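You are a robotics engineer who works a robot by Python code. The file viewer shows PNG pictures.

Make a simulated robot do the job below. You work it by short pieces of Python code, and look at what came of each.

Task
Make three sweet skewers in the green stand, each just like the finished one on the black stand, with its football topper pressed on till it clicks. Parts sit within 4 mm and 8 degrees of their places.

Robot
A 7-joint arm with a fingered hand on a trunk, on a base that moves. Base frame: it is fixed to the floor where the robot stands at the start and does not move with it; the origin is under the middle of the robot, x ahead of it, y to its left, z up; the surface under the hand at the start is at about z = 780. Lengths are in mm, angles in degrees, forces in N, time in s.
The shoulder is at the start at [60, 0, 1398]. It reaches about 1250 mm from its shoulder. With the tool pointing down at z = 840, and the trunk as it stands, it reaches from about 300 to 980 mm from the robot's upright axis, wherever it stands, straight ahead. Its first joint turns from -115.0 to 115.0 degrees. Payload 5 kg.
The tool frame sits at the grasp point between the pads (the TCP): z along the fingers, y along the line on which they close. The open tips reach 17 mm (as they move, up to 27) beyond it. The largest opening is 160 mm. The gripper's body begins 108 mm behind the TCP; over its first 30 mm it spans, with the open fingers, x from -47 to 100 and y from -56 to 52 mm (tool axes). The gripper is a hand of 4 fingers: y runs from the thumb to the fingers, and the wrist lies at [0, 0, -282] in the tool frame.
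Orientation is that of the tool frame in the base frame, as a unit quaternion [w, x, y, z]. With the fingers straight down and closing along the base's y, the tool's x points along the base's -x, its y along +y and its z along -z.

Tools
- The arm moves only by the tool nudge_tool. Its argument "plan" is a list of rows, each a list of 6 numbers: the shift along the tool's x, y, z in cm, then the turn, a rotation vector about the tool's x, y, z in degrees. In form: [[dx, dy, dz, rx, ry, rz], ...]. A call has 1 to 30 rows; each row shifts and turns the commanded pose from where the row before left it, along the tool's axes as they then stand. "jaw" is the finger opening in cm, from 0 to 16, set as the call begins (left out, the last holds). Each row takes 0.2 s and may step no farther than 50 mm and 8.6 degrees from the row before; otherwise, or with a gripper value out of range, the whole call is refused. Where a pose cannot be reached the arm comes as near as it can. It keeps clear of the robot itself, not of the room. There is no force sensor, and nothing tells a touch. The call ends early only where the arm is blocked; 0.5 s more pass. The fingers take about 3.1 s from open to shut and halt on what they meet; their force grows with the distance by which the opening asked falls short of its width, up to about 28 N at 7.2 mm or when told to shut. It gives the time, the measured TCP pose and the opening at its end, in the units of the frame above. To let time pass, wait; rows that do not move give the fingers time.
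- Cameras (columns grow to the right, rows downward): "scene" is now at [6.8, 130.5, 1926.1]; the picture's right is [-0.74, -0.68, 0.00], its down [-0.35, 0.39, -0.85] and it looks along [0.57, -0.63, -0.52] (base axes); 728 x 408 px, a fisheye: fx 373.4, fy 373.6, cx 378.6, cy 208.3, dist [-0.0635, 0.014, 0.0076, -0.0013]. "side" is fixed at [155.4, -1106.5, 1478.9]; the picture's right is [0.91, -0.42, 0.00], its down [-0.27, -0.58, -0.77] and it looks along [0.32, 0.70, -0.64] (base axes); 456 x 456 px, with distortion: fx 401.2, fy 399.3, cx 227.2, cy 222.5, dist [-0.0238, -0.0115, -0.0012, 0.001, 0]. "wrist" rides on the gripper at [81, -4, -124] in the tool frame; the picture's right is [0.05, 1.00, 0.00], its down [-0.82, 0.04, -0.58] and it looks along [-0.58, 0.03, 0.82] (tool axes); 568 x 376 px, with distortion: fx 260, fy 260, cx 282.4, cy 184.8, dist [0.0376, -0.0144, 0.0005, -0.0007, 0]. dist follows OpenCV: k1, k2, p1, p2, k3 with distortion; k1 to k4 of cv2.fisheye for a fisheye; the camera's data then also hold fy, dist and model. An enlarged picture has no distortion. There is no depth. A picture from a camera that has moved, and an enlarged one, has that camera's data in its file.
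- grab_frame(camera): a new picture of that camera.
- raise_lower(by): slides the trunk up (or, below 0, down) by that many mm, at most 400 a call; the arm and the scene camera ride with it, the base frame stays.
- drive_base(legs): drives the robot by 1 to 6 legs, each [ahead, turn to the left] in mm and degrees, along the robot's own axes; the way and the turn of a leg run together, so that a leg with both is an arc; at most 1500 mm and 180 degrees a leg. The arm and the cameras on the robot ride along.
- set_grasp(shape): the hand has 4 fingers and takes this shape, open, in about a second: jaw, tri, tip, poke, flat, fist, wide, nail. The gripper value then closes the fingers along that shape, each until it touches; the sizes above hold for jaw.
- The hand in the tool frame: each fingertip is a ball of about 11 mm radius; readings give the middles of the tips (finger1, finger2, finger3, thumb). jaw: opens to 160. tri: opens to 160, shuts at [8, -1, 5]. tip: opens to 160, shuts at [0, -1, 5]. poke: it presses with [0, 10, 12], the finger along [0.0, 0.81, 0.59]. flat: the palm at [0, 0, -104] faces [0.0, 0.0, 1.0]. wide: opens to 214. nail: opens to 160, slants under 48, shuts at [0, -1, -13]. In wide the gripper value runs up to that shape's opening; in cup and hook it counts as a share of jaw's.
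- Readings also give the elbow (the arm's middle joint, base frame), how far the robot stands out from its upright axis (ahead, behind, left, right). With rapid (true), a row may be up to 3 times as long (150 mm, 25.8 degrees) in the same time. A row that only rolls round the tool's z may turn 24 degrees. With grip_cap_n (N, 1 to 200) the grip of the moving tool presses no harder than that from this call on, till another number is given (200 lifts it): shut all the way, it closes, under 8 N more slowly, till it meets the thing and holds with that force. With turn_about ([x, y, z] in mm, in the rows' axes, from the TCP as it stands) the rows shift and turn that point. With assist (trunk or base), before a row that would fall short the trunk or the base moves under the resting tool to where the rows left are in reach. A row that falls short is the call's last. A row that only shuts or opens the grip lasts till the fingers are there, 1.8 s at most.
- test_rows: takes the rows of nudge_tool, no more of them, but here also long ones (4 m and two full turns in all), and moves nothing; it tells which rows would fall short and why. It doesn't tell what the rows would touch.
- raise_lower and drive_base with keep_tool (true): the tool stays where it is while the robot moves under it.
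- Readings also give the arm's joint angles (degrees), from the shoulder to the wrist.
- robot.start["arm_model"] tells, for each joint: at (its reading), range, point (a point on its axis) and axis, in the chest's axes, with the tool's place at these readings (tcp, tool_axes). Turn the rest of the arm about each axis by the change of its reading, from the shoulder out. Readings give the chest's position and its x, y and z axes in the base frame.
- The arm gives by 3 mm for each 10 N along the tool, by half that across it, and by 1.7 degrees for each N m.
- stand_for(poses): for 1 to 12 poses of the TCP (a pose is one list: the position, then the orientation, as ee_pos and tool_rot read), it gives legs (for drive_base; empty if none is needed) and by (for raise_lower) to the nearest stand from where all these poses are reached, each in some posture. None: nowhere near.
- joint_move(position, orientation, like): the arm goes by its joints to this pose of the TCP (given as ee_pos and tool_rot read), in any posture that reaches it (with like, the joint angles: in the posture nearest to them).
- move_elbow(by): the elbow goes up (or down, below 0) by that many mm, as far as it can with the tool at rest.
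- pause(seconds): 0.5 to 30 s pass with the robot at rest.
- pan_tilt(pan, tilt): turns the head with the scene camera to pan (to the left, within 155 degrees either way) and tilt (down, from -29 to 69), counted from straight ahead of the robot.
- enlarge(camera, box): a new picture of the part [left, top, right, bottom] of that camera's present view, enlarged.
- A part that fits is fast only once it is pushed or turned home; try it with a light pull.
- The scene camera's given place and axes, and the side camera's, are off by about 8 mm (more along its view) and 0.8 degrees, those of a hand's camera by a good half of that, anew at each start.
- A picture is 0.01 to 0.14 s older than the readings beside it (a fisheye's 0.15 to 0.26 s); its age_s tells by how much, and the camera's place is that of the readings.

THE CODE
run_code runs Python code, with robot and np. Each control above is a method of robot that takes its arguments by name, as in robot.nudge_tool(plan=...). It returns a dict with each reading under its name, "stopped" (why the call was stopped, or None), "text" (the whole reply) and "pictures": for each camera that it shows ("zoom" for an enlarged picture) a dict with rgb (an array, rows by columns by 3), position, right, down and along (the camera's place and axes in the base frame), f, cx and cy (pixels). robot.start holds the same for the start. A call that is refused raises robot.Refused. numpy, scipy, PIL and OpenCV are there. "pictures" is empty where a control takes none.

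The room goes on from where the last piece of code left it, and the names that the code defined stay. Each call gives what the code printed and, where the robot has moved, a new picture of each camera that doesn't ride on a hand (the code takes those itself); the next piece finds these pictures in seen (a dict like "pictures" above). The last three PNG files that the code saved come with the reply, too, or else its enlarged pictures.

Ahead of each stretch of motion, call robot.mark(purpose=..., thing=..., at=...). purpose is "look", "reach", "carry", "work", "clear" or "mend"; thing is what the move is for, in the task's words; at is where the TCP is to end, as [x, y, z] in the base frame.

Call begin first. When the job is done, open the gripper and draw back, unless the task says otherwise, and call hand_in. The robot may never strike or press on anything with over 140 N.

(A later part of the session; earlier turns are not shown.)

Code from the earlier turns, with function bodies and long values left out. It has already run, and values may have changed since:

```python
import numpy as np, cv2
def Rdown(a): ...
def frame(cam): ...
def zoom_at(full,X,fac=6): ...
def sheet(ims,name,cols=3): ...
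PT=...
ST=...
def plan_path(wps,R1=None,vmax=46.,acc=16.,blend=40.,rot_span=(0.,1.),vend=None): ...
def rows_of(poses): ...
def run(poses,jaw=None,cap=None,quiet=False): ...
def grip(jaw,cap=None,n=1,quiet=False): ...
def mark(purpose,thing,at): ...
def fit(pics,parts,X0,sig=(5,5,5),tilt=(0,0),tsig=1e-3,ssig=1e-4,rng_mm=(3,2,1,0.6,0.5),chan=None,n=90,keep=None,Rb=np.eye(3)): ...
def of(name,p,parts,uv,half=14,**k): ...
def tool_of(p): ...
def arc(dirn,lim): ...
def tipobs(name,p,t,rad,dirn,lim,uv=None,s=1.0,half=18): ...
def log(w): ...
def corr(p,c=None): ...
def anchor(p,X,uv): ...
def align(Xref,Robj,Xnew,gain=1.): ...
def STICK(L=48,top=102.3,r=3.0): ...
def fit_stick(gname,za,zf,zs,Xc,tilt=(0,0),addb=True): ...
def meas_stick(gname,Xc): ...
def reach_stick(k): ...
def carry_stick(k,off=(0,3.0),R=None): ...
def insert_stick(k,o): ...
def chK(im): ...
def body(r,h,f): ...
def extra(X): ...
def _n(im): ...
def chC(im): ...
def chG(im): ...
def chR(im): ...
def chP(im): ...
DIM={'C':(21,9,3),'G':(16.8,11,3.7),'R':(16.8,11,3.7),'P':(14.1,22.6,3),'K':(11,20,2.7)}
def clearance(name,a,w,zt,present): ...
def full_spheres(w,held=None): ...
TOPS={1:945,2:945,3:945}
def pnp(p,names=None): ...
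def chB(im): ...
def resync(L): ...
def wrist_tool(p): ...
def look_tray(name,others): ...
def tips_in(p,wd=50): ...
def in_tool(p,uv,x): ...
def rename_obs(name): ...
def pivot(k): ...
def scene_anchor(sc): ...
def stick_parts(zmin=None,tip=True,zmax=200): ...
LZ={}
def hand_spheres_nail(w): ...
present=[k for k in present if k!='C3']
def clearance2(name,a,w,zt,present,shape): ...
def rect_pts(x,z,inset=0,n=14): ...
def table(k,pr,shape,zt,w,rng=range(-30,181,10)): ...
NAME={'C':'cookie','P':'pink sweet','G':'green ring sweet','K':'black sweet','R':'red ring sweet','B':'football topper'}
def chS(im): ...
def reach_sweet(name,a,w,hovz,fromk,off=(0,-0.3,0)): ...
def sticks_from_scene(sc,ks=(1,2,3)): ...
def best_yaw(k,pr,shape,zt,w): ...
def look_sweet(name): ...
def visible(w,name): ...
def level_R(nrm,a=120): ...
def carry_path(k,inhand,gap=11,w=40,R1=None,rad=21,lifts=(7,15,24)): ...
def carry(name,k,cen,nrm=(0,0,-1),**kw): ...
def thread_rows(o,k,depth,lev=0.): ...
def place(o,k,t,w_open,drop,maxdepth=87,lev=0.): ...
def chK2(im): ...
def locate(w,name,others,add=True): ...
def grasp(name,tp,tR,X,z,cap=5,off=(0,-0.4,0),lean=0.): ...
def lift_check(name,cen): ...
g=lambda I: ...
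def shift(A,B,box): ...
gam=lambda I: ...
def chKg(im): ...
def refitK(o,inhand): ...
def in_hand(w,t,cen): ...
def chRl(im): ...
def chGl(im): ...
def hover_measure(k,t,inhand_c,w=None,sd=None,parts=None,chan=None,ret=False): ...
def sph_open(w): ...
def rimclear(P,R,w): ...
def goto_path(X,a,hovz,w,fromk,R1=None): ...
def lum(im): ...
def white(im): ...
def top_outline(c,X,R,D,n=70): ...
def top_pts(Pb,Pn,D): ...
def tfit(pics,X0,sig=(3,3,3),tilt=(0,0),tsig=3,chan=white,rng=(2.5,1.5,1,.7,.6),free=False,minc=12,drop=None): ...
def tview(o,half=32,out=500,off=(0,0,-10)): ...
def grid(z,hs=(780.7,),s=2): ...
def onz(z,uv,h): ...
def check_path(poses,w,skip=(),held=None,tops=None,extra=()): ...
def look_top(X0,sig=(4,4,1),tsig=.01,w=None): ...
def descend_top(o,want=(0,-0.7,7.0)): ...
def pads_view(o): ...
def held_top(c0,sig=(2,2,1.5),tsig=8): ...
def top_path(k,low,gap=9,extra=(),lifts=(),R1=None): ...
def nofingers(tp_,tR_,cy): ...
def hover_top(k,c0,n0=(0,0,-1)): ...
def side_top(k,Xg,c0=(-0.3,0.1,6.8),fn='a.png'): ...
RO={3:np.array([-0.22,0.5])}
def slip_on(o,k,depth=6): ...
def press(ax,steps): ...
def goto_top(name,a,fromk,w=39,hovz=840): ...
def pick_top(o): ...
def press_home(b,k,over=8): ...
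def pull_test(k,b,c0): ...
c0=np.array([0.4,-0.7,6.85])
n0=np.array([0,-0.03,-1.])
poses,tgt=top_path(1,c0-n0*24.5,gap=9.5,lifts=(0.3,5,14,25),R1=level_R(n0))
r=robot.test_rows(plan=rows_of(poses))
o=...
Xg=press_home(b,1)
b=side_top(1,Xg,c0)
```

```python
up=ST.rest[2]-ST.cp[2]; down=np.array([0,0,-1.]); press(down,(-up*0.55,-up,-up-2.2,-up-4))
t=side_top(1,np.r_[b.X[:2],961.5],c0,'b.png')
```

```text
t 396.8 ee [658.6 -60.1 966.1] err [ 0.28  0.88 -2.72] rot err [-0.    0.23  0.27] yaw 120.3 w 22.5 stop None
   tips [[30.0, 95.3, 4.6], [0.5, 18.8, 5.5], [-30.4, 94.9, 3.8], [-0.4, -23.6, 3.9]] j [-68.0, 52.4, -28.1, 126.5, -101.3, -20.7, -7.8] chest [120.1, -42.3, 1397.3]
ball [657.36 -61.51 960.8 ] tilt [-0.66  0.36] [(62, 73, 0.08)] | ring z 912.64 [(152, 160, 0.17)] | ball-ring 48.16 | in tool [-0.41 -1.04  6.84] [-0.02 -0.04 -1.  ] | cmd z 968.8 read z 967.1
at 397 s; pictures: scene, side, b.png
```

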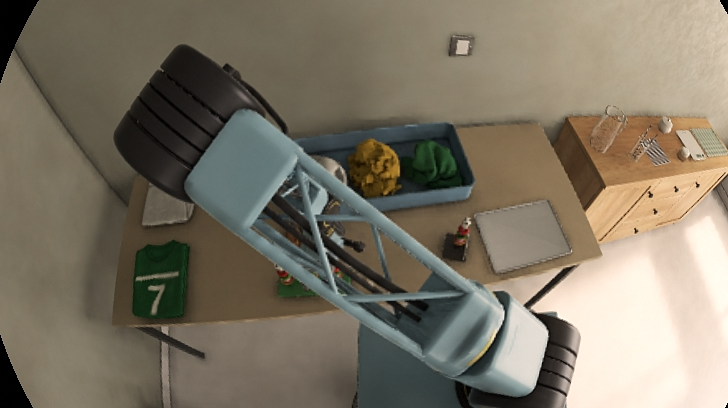

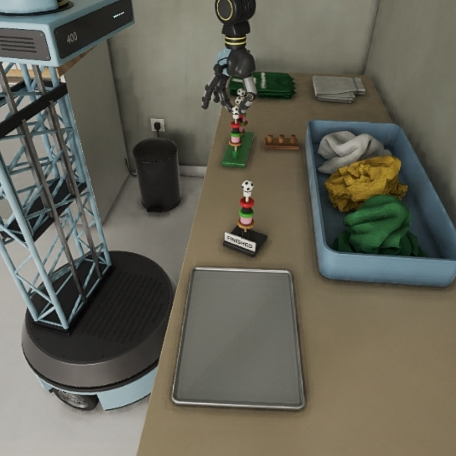

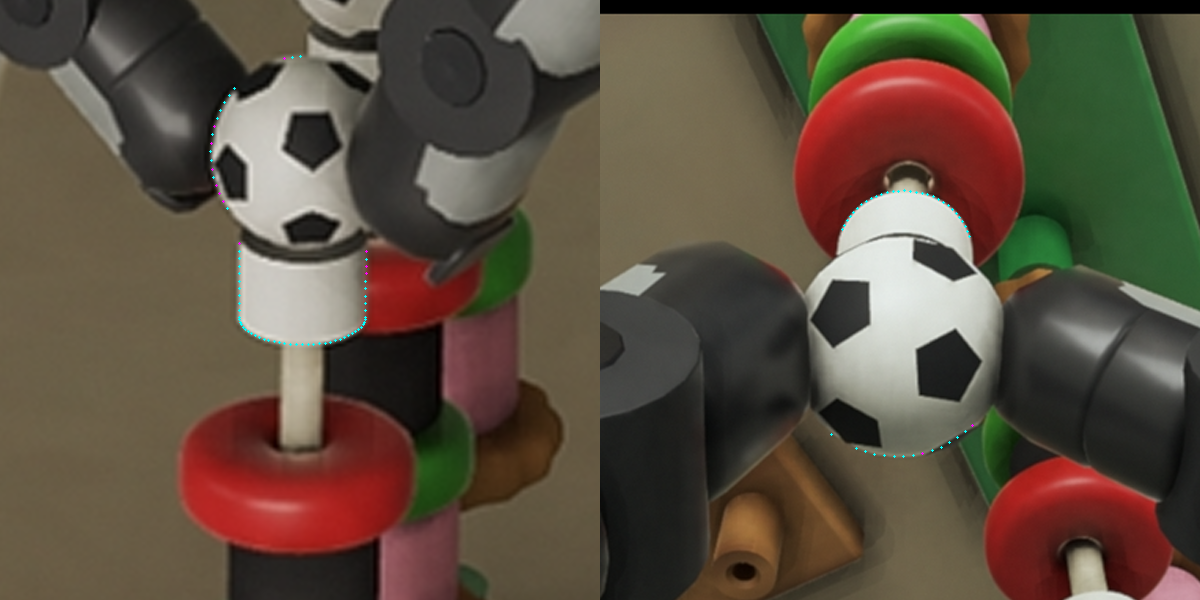

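```python
d=t.ring[2]-909.4+0.6; press(down,(d*0.55,d))
mark('clear',NAME['B'],ST.cp); grip(50); TOPS[1]=972
end=np.array([610,-235,1090.])
pz=plan_path([np.r_[ST.cp[:2],1060],end],Rdown(120),blend=[55],vmax=42,acc=14,vend=9)
print(check_path(pz,50,skip=(1,)),[np.round(p) for p,R in pz[:5]])
mark('clear',NAME['B'],end); run(pz)
sc=frame('scene'); sd=frame('side'); scene_anchor(sc)
zc=zoom_at(sc,PT['g2']+[0,0,60]); zs=zoom_at(sd,PT['g2']+[0,0,65]); zF=zoom_at(sd,np.r_[PT['BF'][:2],885])
sheet([zc['rgb']]+[cv2.resize(z['rgb'],(728,728),interpolation=cv2.INTER_CUBIC) for z in (zs,zF)],'a.png',3)
```

```text
t 397.5 ee [658.1 -59.1 962. ] err [-0.22  1.88 -2.99] rot err [-0.    0.23  0.27] yaw 120.3 w 22.5 stop None
   tips [[30.0, 95.3, 4.6], [0.5, 18.8, 5.5], [-30.4, 94.9, 3.8], [-0.4, -23.6, 3.9]] j [-67.7, 52.8, -27.7, 126.2, -100.7, -20.4, -8.3] chest [120.1, -42.3, 1397.4]
t 399.2 ee [658.6 -59.2 963.7] err [ 0.28  1.78 -1.29] rot err [-0.09  0.09  0.49] yaw 120.5 w 50.6 stop None
   tips [[30.1, 123.1, -13.1], [0.0, 35.0, 6.0], [-30.0, 124.6, -15.2], [-0.3, -37.6, 3.3]] j [-67.7, 52.8, -27.6, 126.3, -100.5, -20.3, -8.5] chest [120.1, -42.4, 1397.4]
{'sample': 215, 'bstand': 299, 'stick2': 39, 'stack2': 65, 'stick3': 85, 'stack3': 95, 'bin': 209} [array([658., -61., 977.]), array([ 658.,  -61., 1002.]), array([ 657.,  -67., 1037.]), array([ 650.,  -92., 1062.]), array([ 640., -126., 1071.])]
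t 401.6 ee [ 610.1 -232.  1090.4] err [0.1 3.  0.4] rot err [-0.41 -0.23  0.27] yaw 120.3 w 50.6 stop None
   tips [[29.9, 125.2, -14.7], [0.0, 35.0, 6.0], [-30.0, 124.6, -15.2], [-0.3, -37.6, 3.3]] j [-57.9, 40.2, -43.1, 132.3, -119.0, -30.0, -14.6] chest [119.8, -42.5, 1397.4]
at 402 s; pictures: scene, side
```

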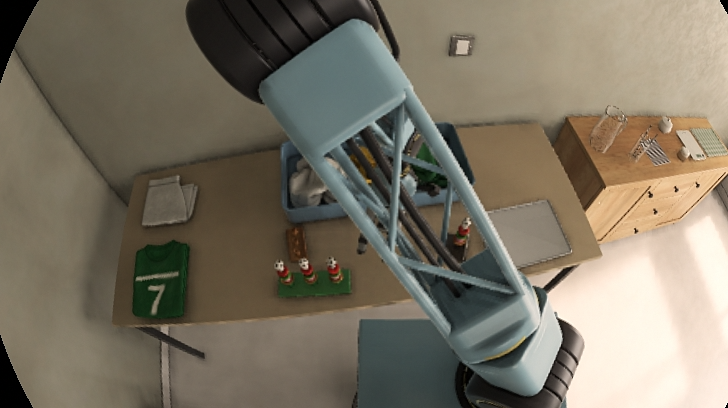

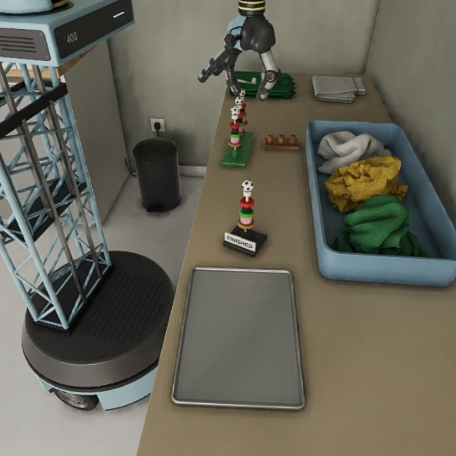

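```python
sc=frame('scene'); sd=frame('side'); scene_anchor(sc)
zc=zoom_at(sc,PT['g2']+[0,0,60]); zs=zoom_at(sd,PT['g2']+[0,0,65]); zF=zoom_at(sd,np.r_[PT['BF'][:2],885])
sheet([cv2.resize(z['rgb'],(860,860),interpolation=cv2.INTER_CUBIC) for z in (zs,zF)],'a.png',2)
sheet([cv2.resize(zc['rgb'][200:560,130:680],None,fx=2,fy=2,interpolation=cv2.INTER_CUBIC)],'b.png')
ims=[]
for k in (1,2,3):
    best=None
    for dx in (-5,0,5):
        for dy in (-5,0,5):
            o=tfit([zc],np.r_[PT['g%d'%k][:2]+[dx,dy],957.5],sig=(5,5,.01),tsig=.01,rng=(4,2.5,1.5,1,.7))
            if best is None or o.stat[0][0]>best.stat[0][0]: best=o
    o=tfit([zc,zs],best.X,sig=(2,2,2),tsig=2,rng=(2.5,1.5,1,.7)); v=o.X-pivot(k); tl=np.degrees(v[:2]/v[2]); ims+=tview(o,30,300)
    print('skewer',k,'ball',o.X,'lean',tl,round(float(np.hypot(*tl)),1),o.stat)
    for t,ch in (('R',chRl),('G',chGl)):
        Xi=pivot(k)+v*(LZ[t]-1.2-pivot(k)[2])/v[2]
        q=fit([zc,zs],body(*DIM[t]),Xi,sig=(1.5,1.5,2),tilt=tl,tsig=2,chan=ch,n=160,rng_mm=(2,1.2,.8,.6)); print('   ',t,'z %.1f (sample %.1f)'%(q.X[2],LZ[t]),'off axis',(q.X-Xi)[:2],'tilt',q.tilt,q.stat)
sheet(ims,'c.png',6)
```

```text
skewer 1 ball [655.4  -56.65 957.27] lean [-0.95  2.05] 2.3 [(50, 58, 0.14), (64, 72, 0.08)]
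    R z 909.3 (sample 910.7) off axis [-0.48 -0.01] tilt [-1.66  1.36] [(125, 160, 0.32), (153, 160, 0.22)]
    G z 878.6 (sample 879.7) off axis [0.47 0.25] tilt [-1.63  0.57] [(91, 160, 0.3), (123, 160, 0.24)]
skewer 2 ball [700.3    6.38 957.34] lean [0.18 2.38] 2.4 [(56, 67, 0.1), (55, 65, 0.09)]
    R z 909.3 (sample 910.7) off axis [ 0.51 -0.14] tilt [-1.07  2.38] [(127, 160, 0.3), (89, 160, 0.18)]
    G z 878.4 (sample 879.7) off axis [-0.12  0.91] tilt [-0.8   1.43] [(90, 160, 0.26), (66, 160, 0.32)]
skewer 3 ball [737.28  65.87 957.44] lean [-1.75  1.35] 2.2 [(65, 74, 0.11), (37, 46, 0.13)]
    R z 909.1 (sample 910.7) off axis [-0.34  0.68] tilt [-3.14  1.89] [(128, 160, 0.3), (87, 160, 0.37)]
    G z 878.5 (sample 879.7) off axis [0.07 0.32] tilt [-2.49 -0.38] [(89, 160, 0.21), (52, 160, 0.22)]
at 402 s; pictures: a.png, b.png, c.png
```

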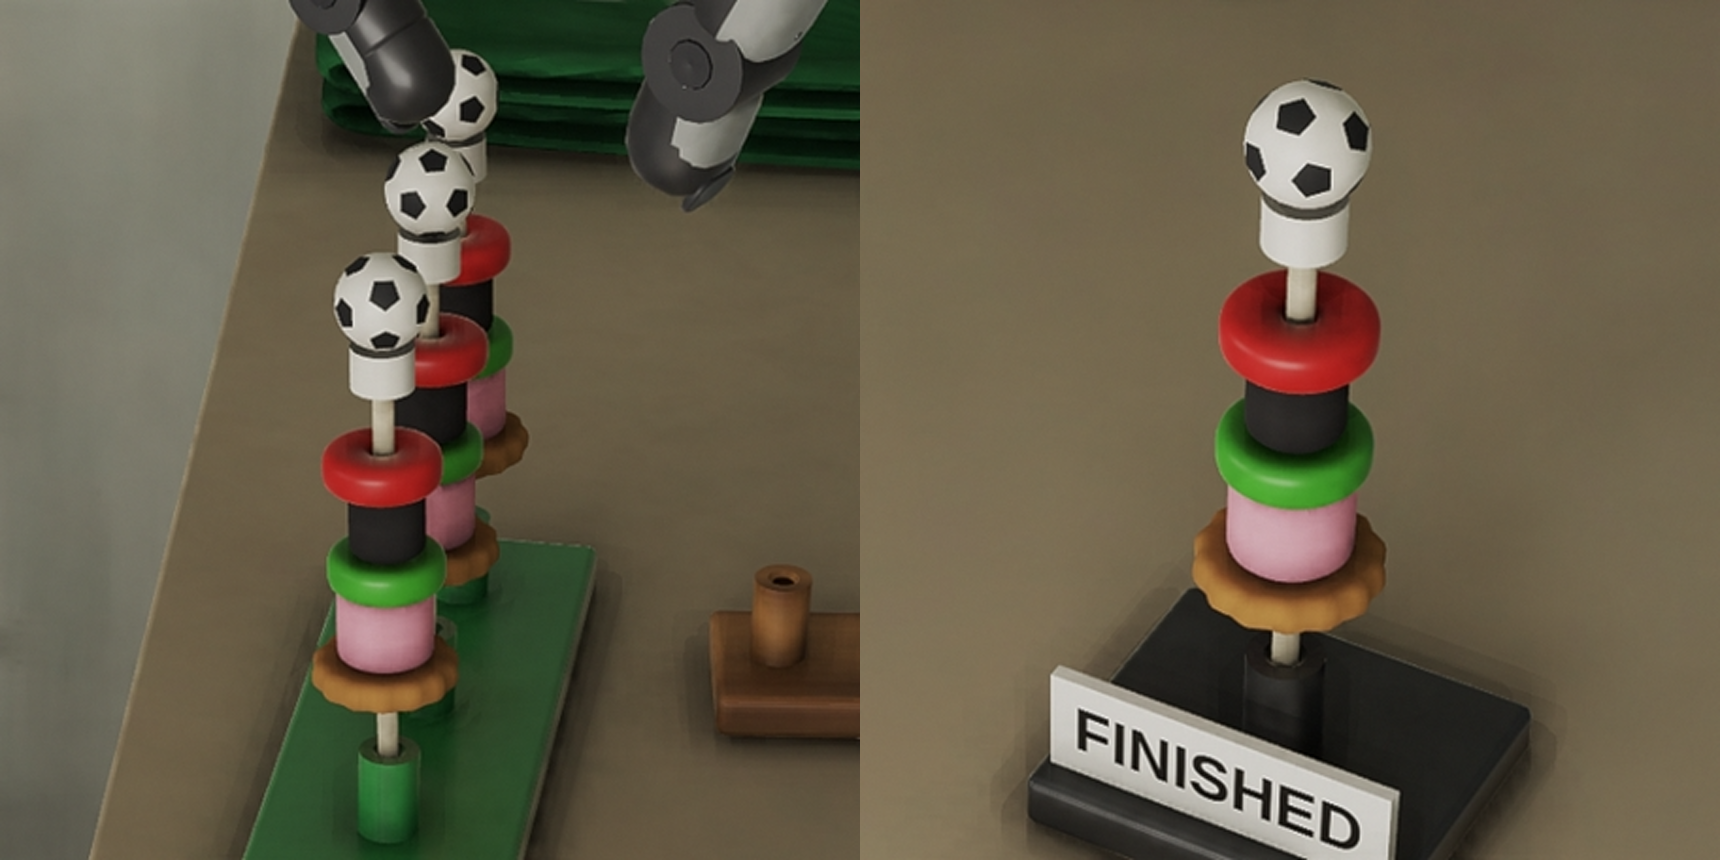

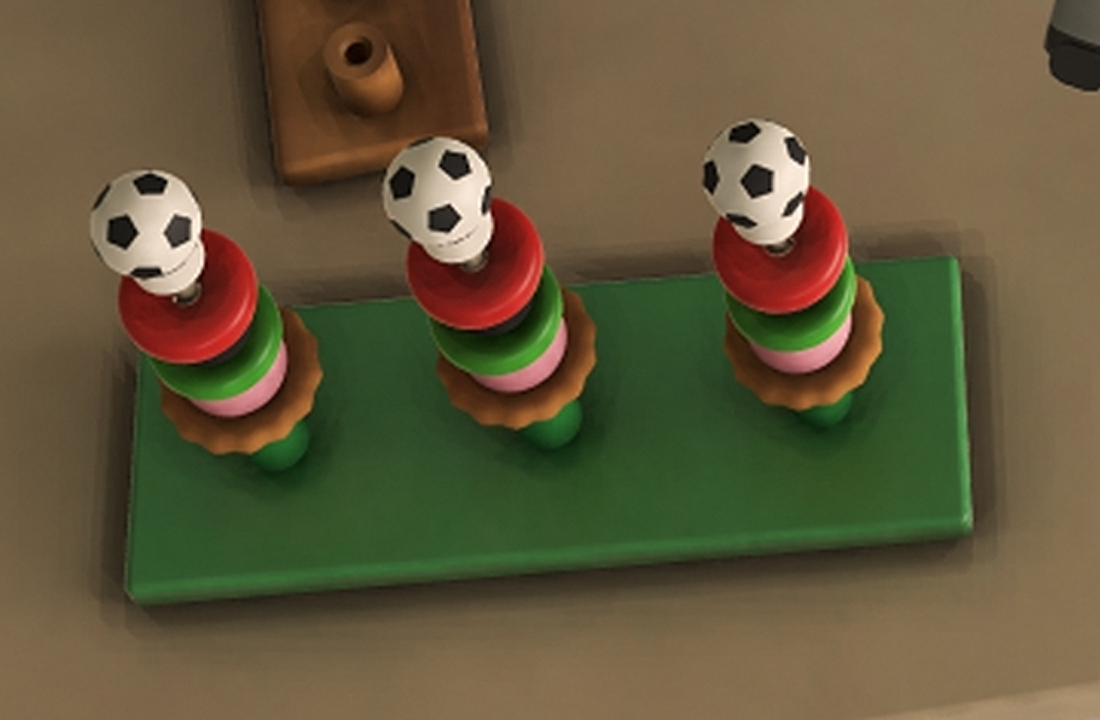

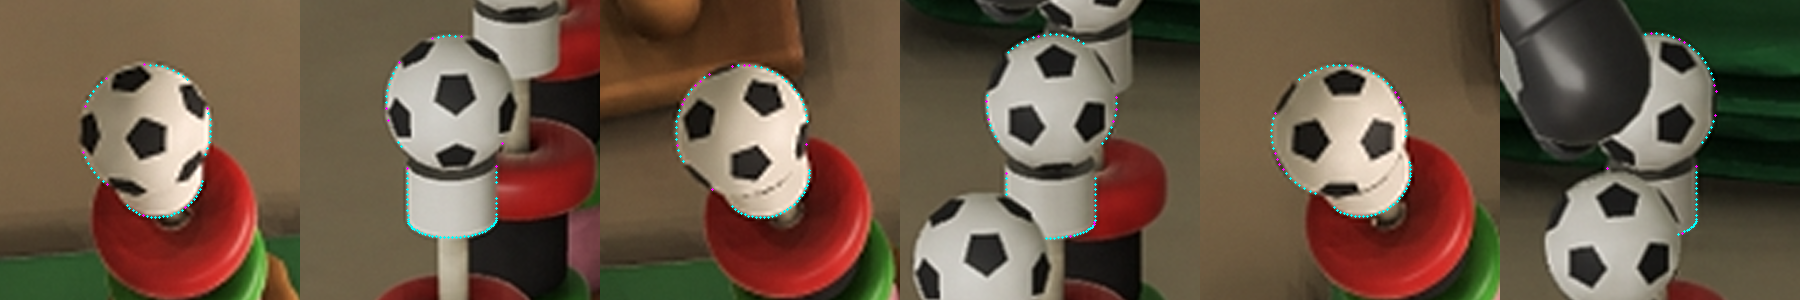

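Request:
hand_in()

```text
Handed in.
```

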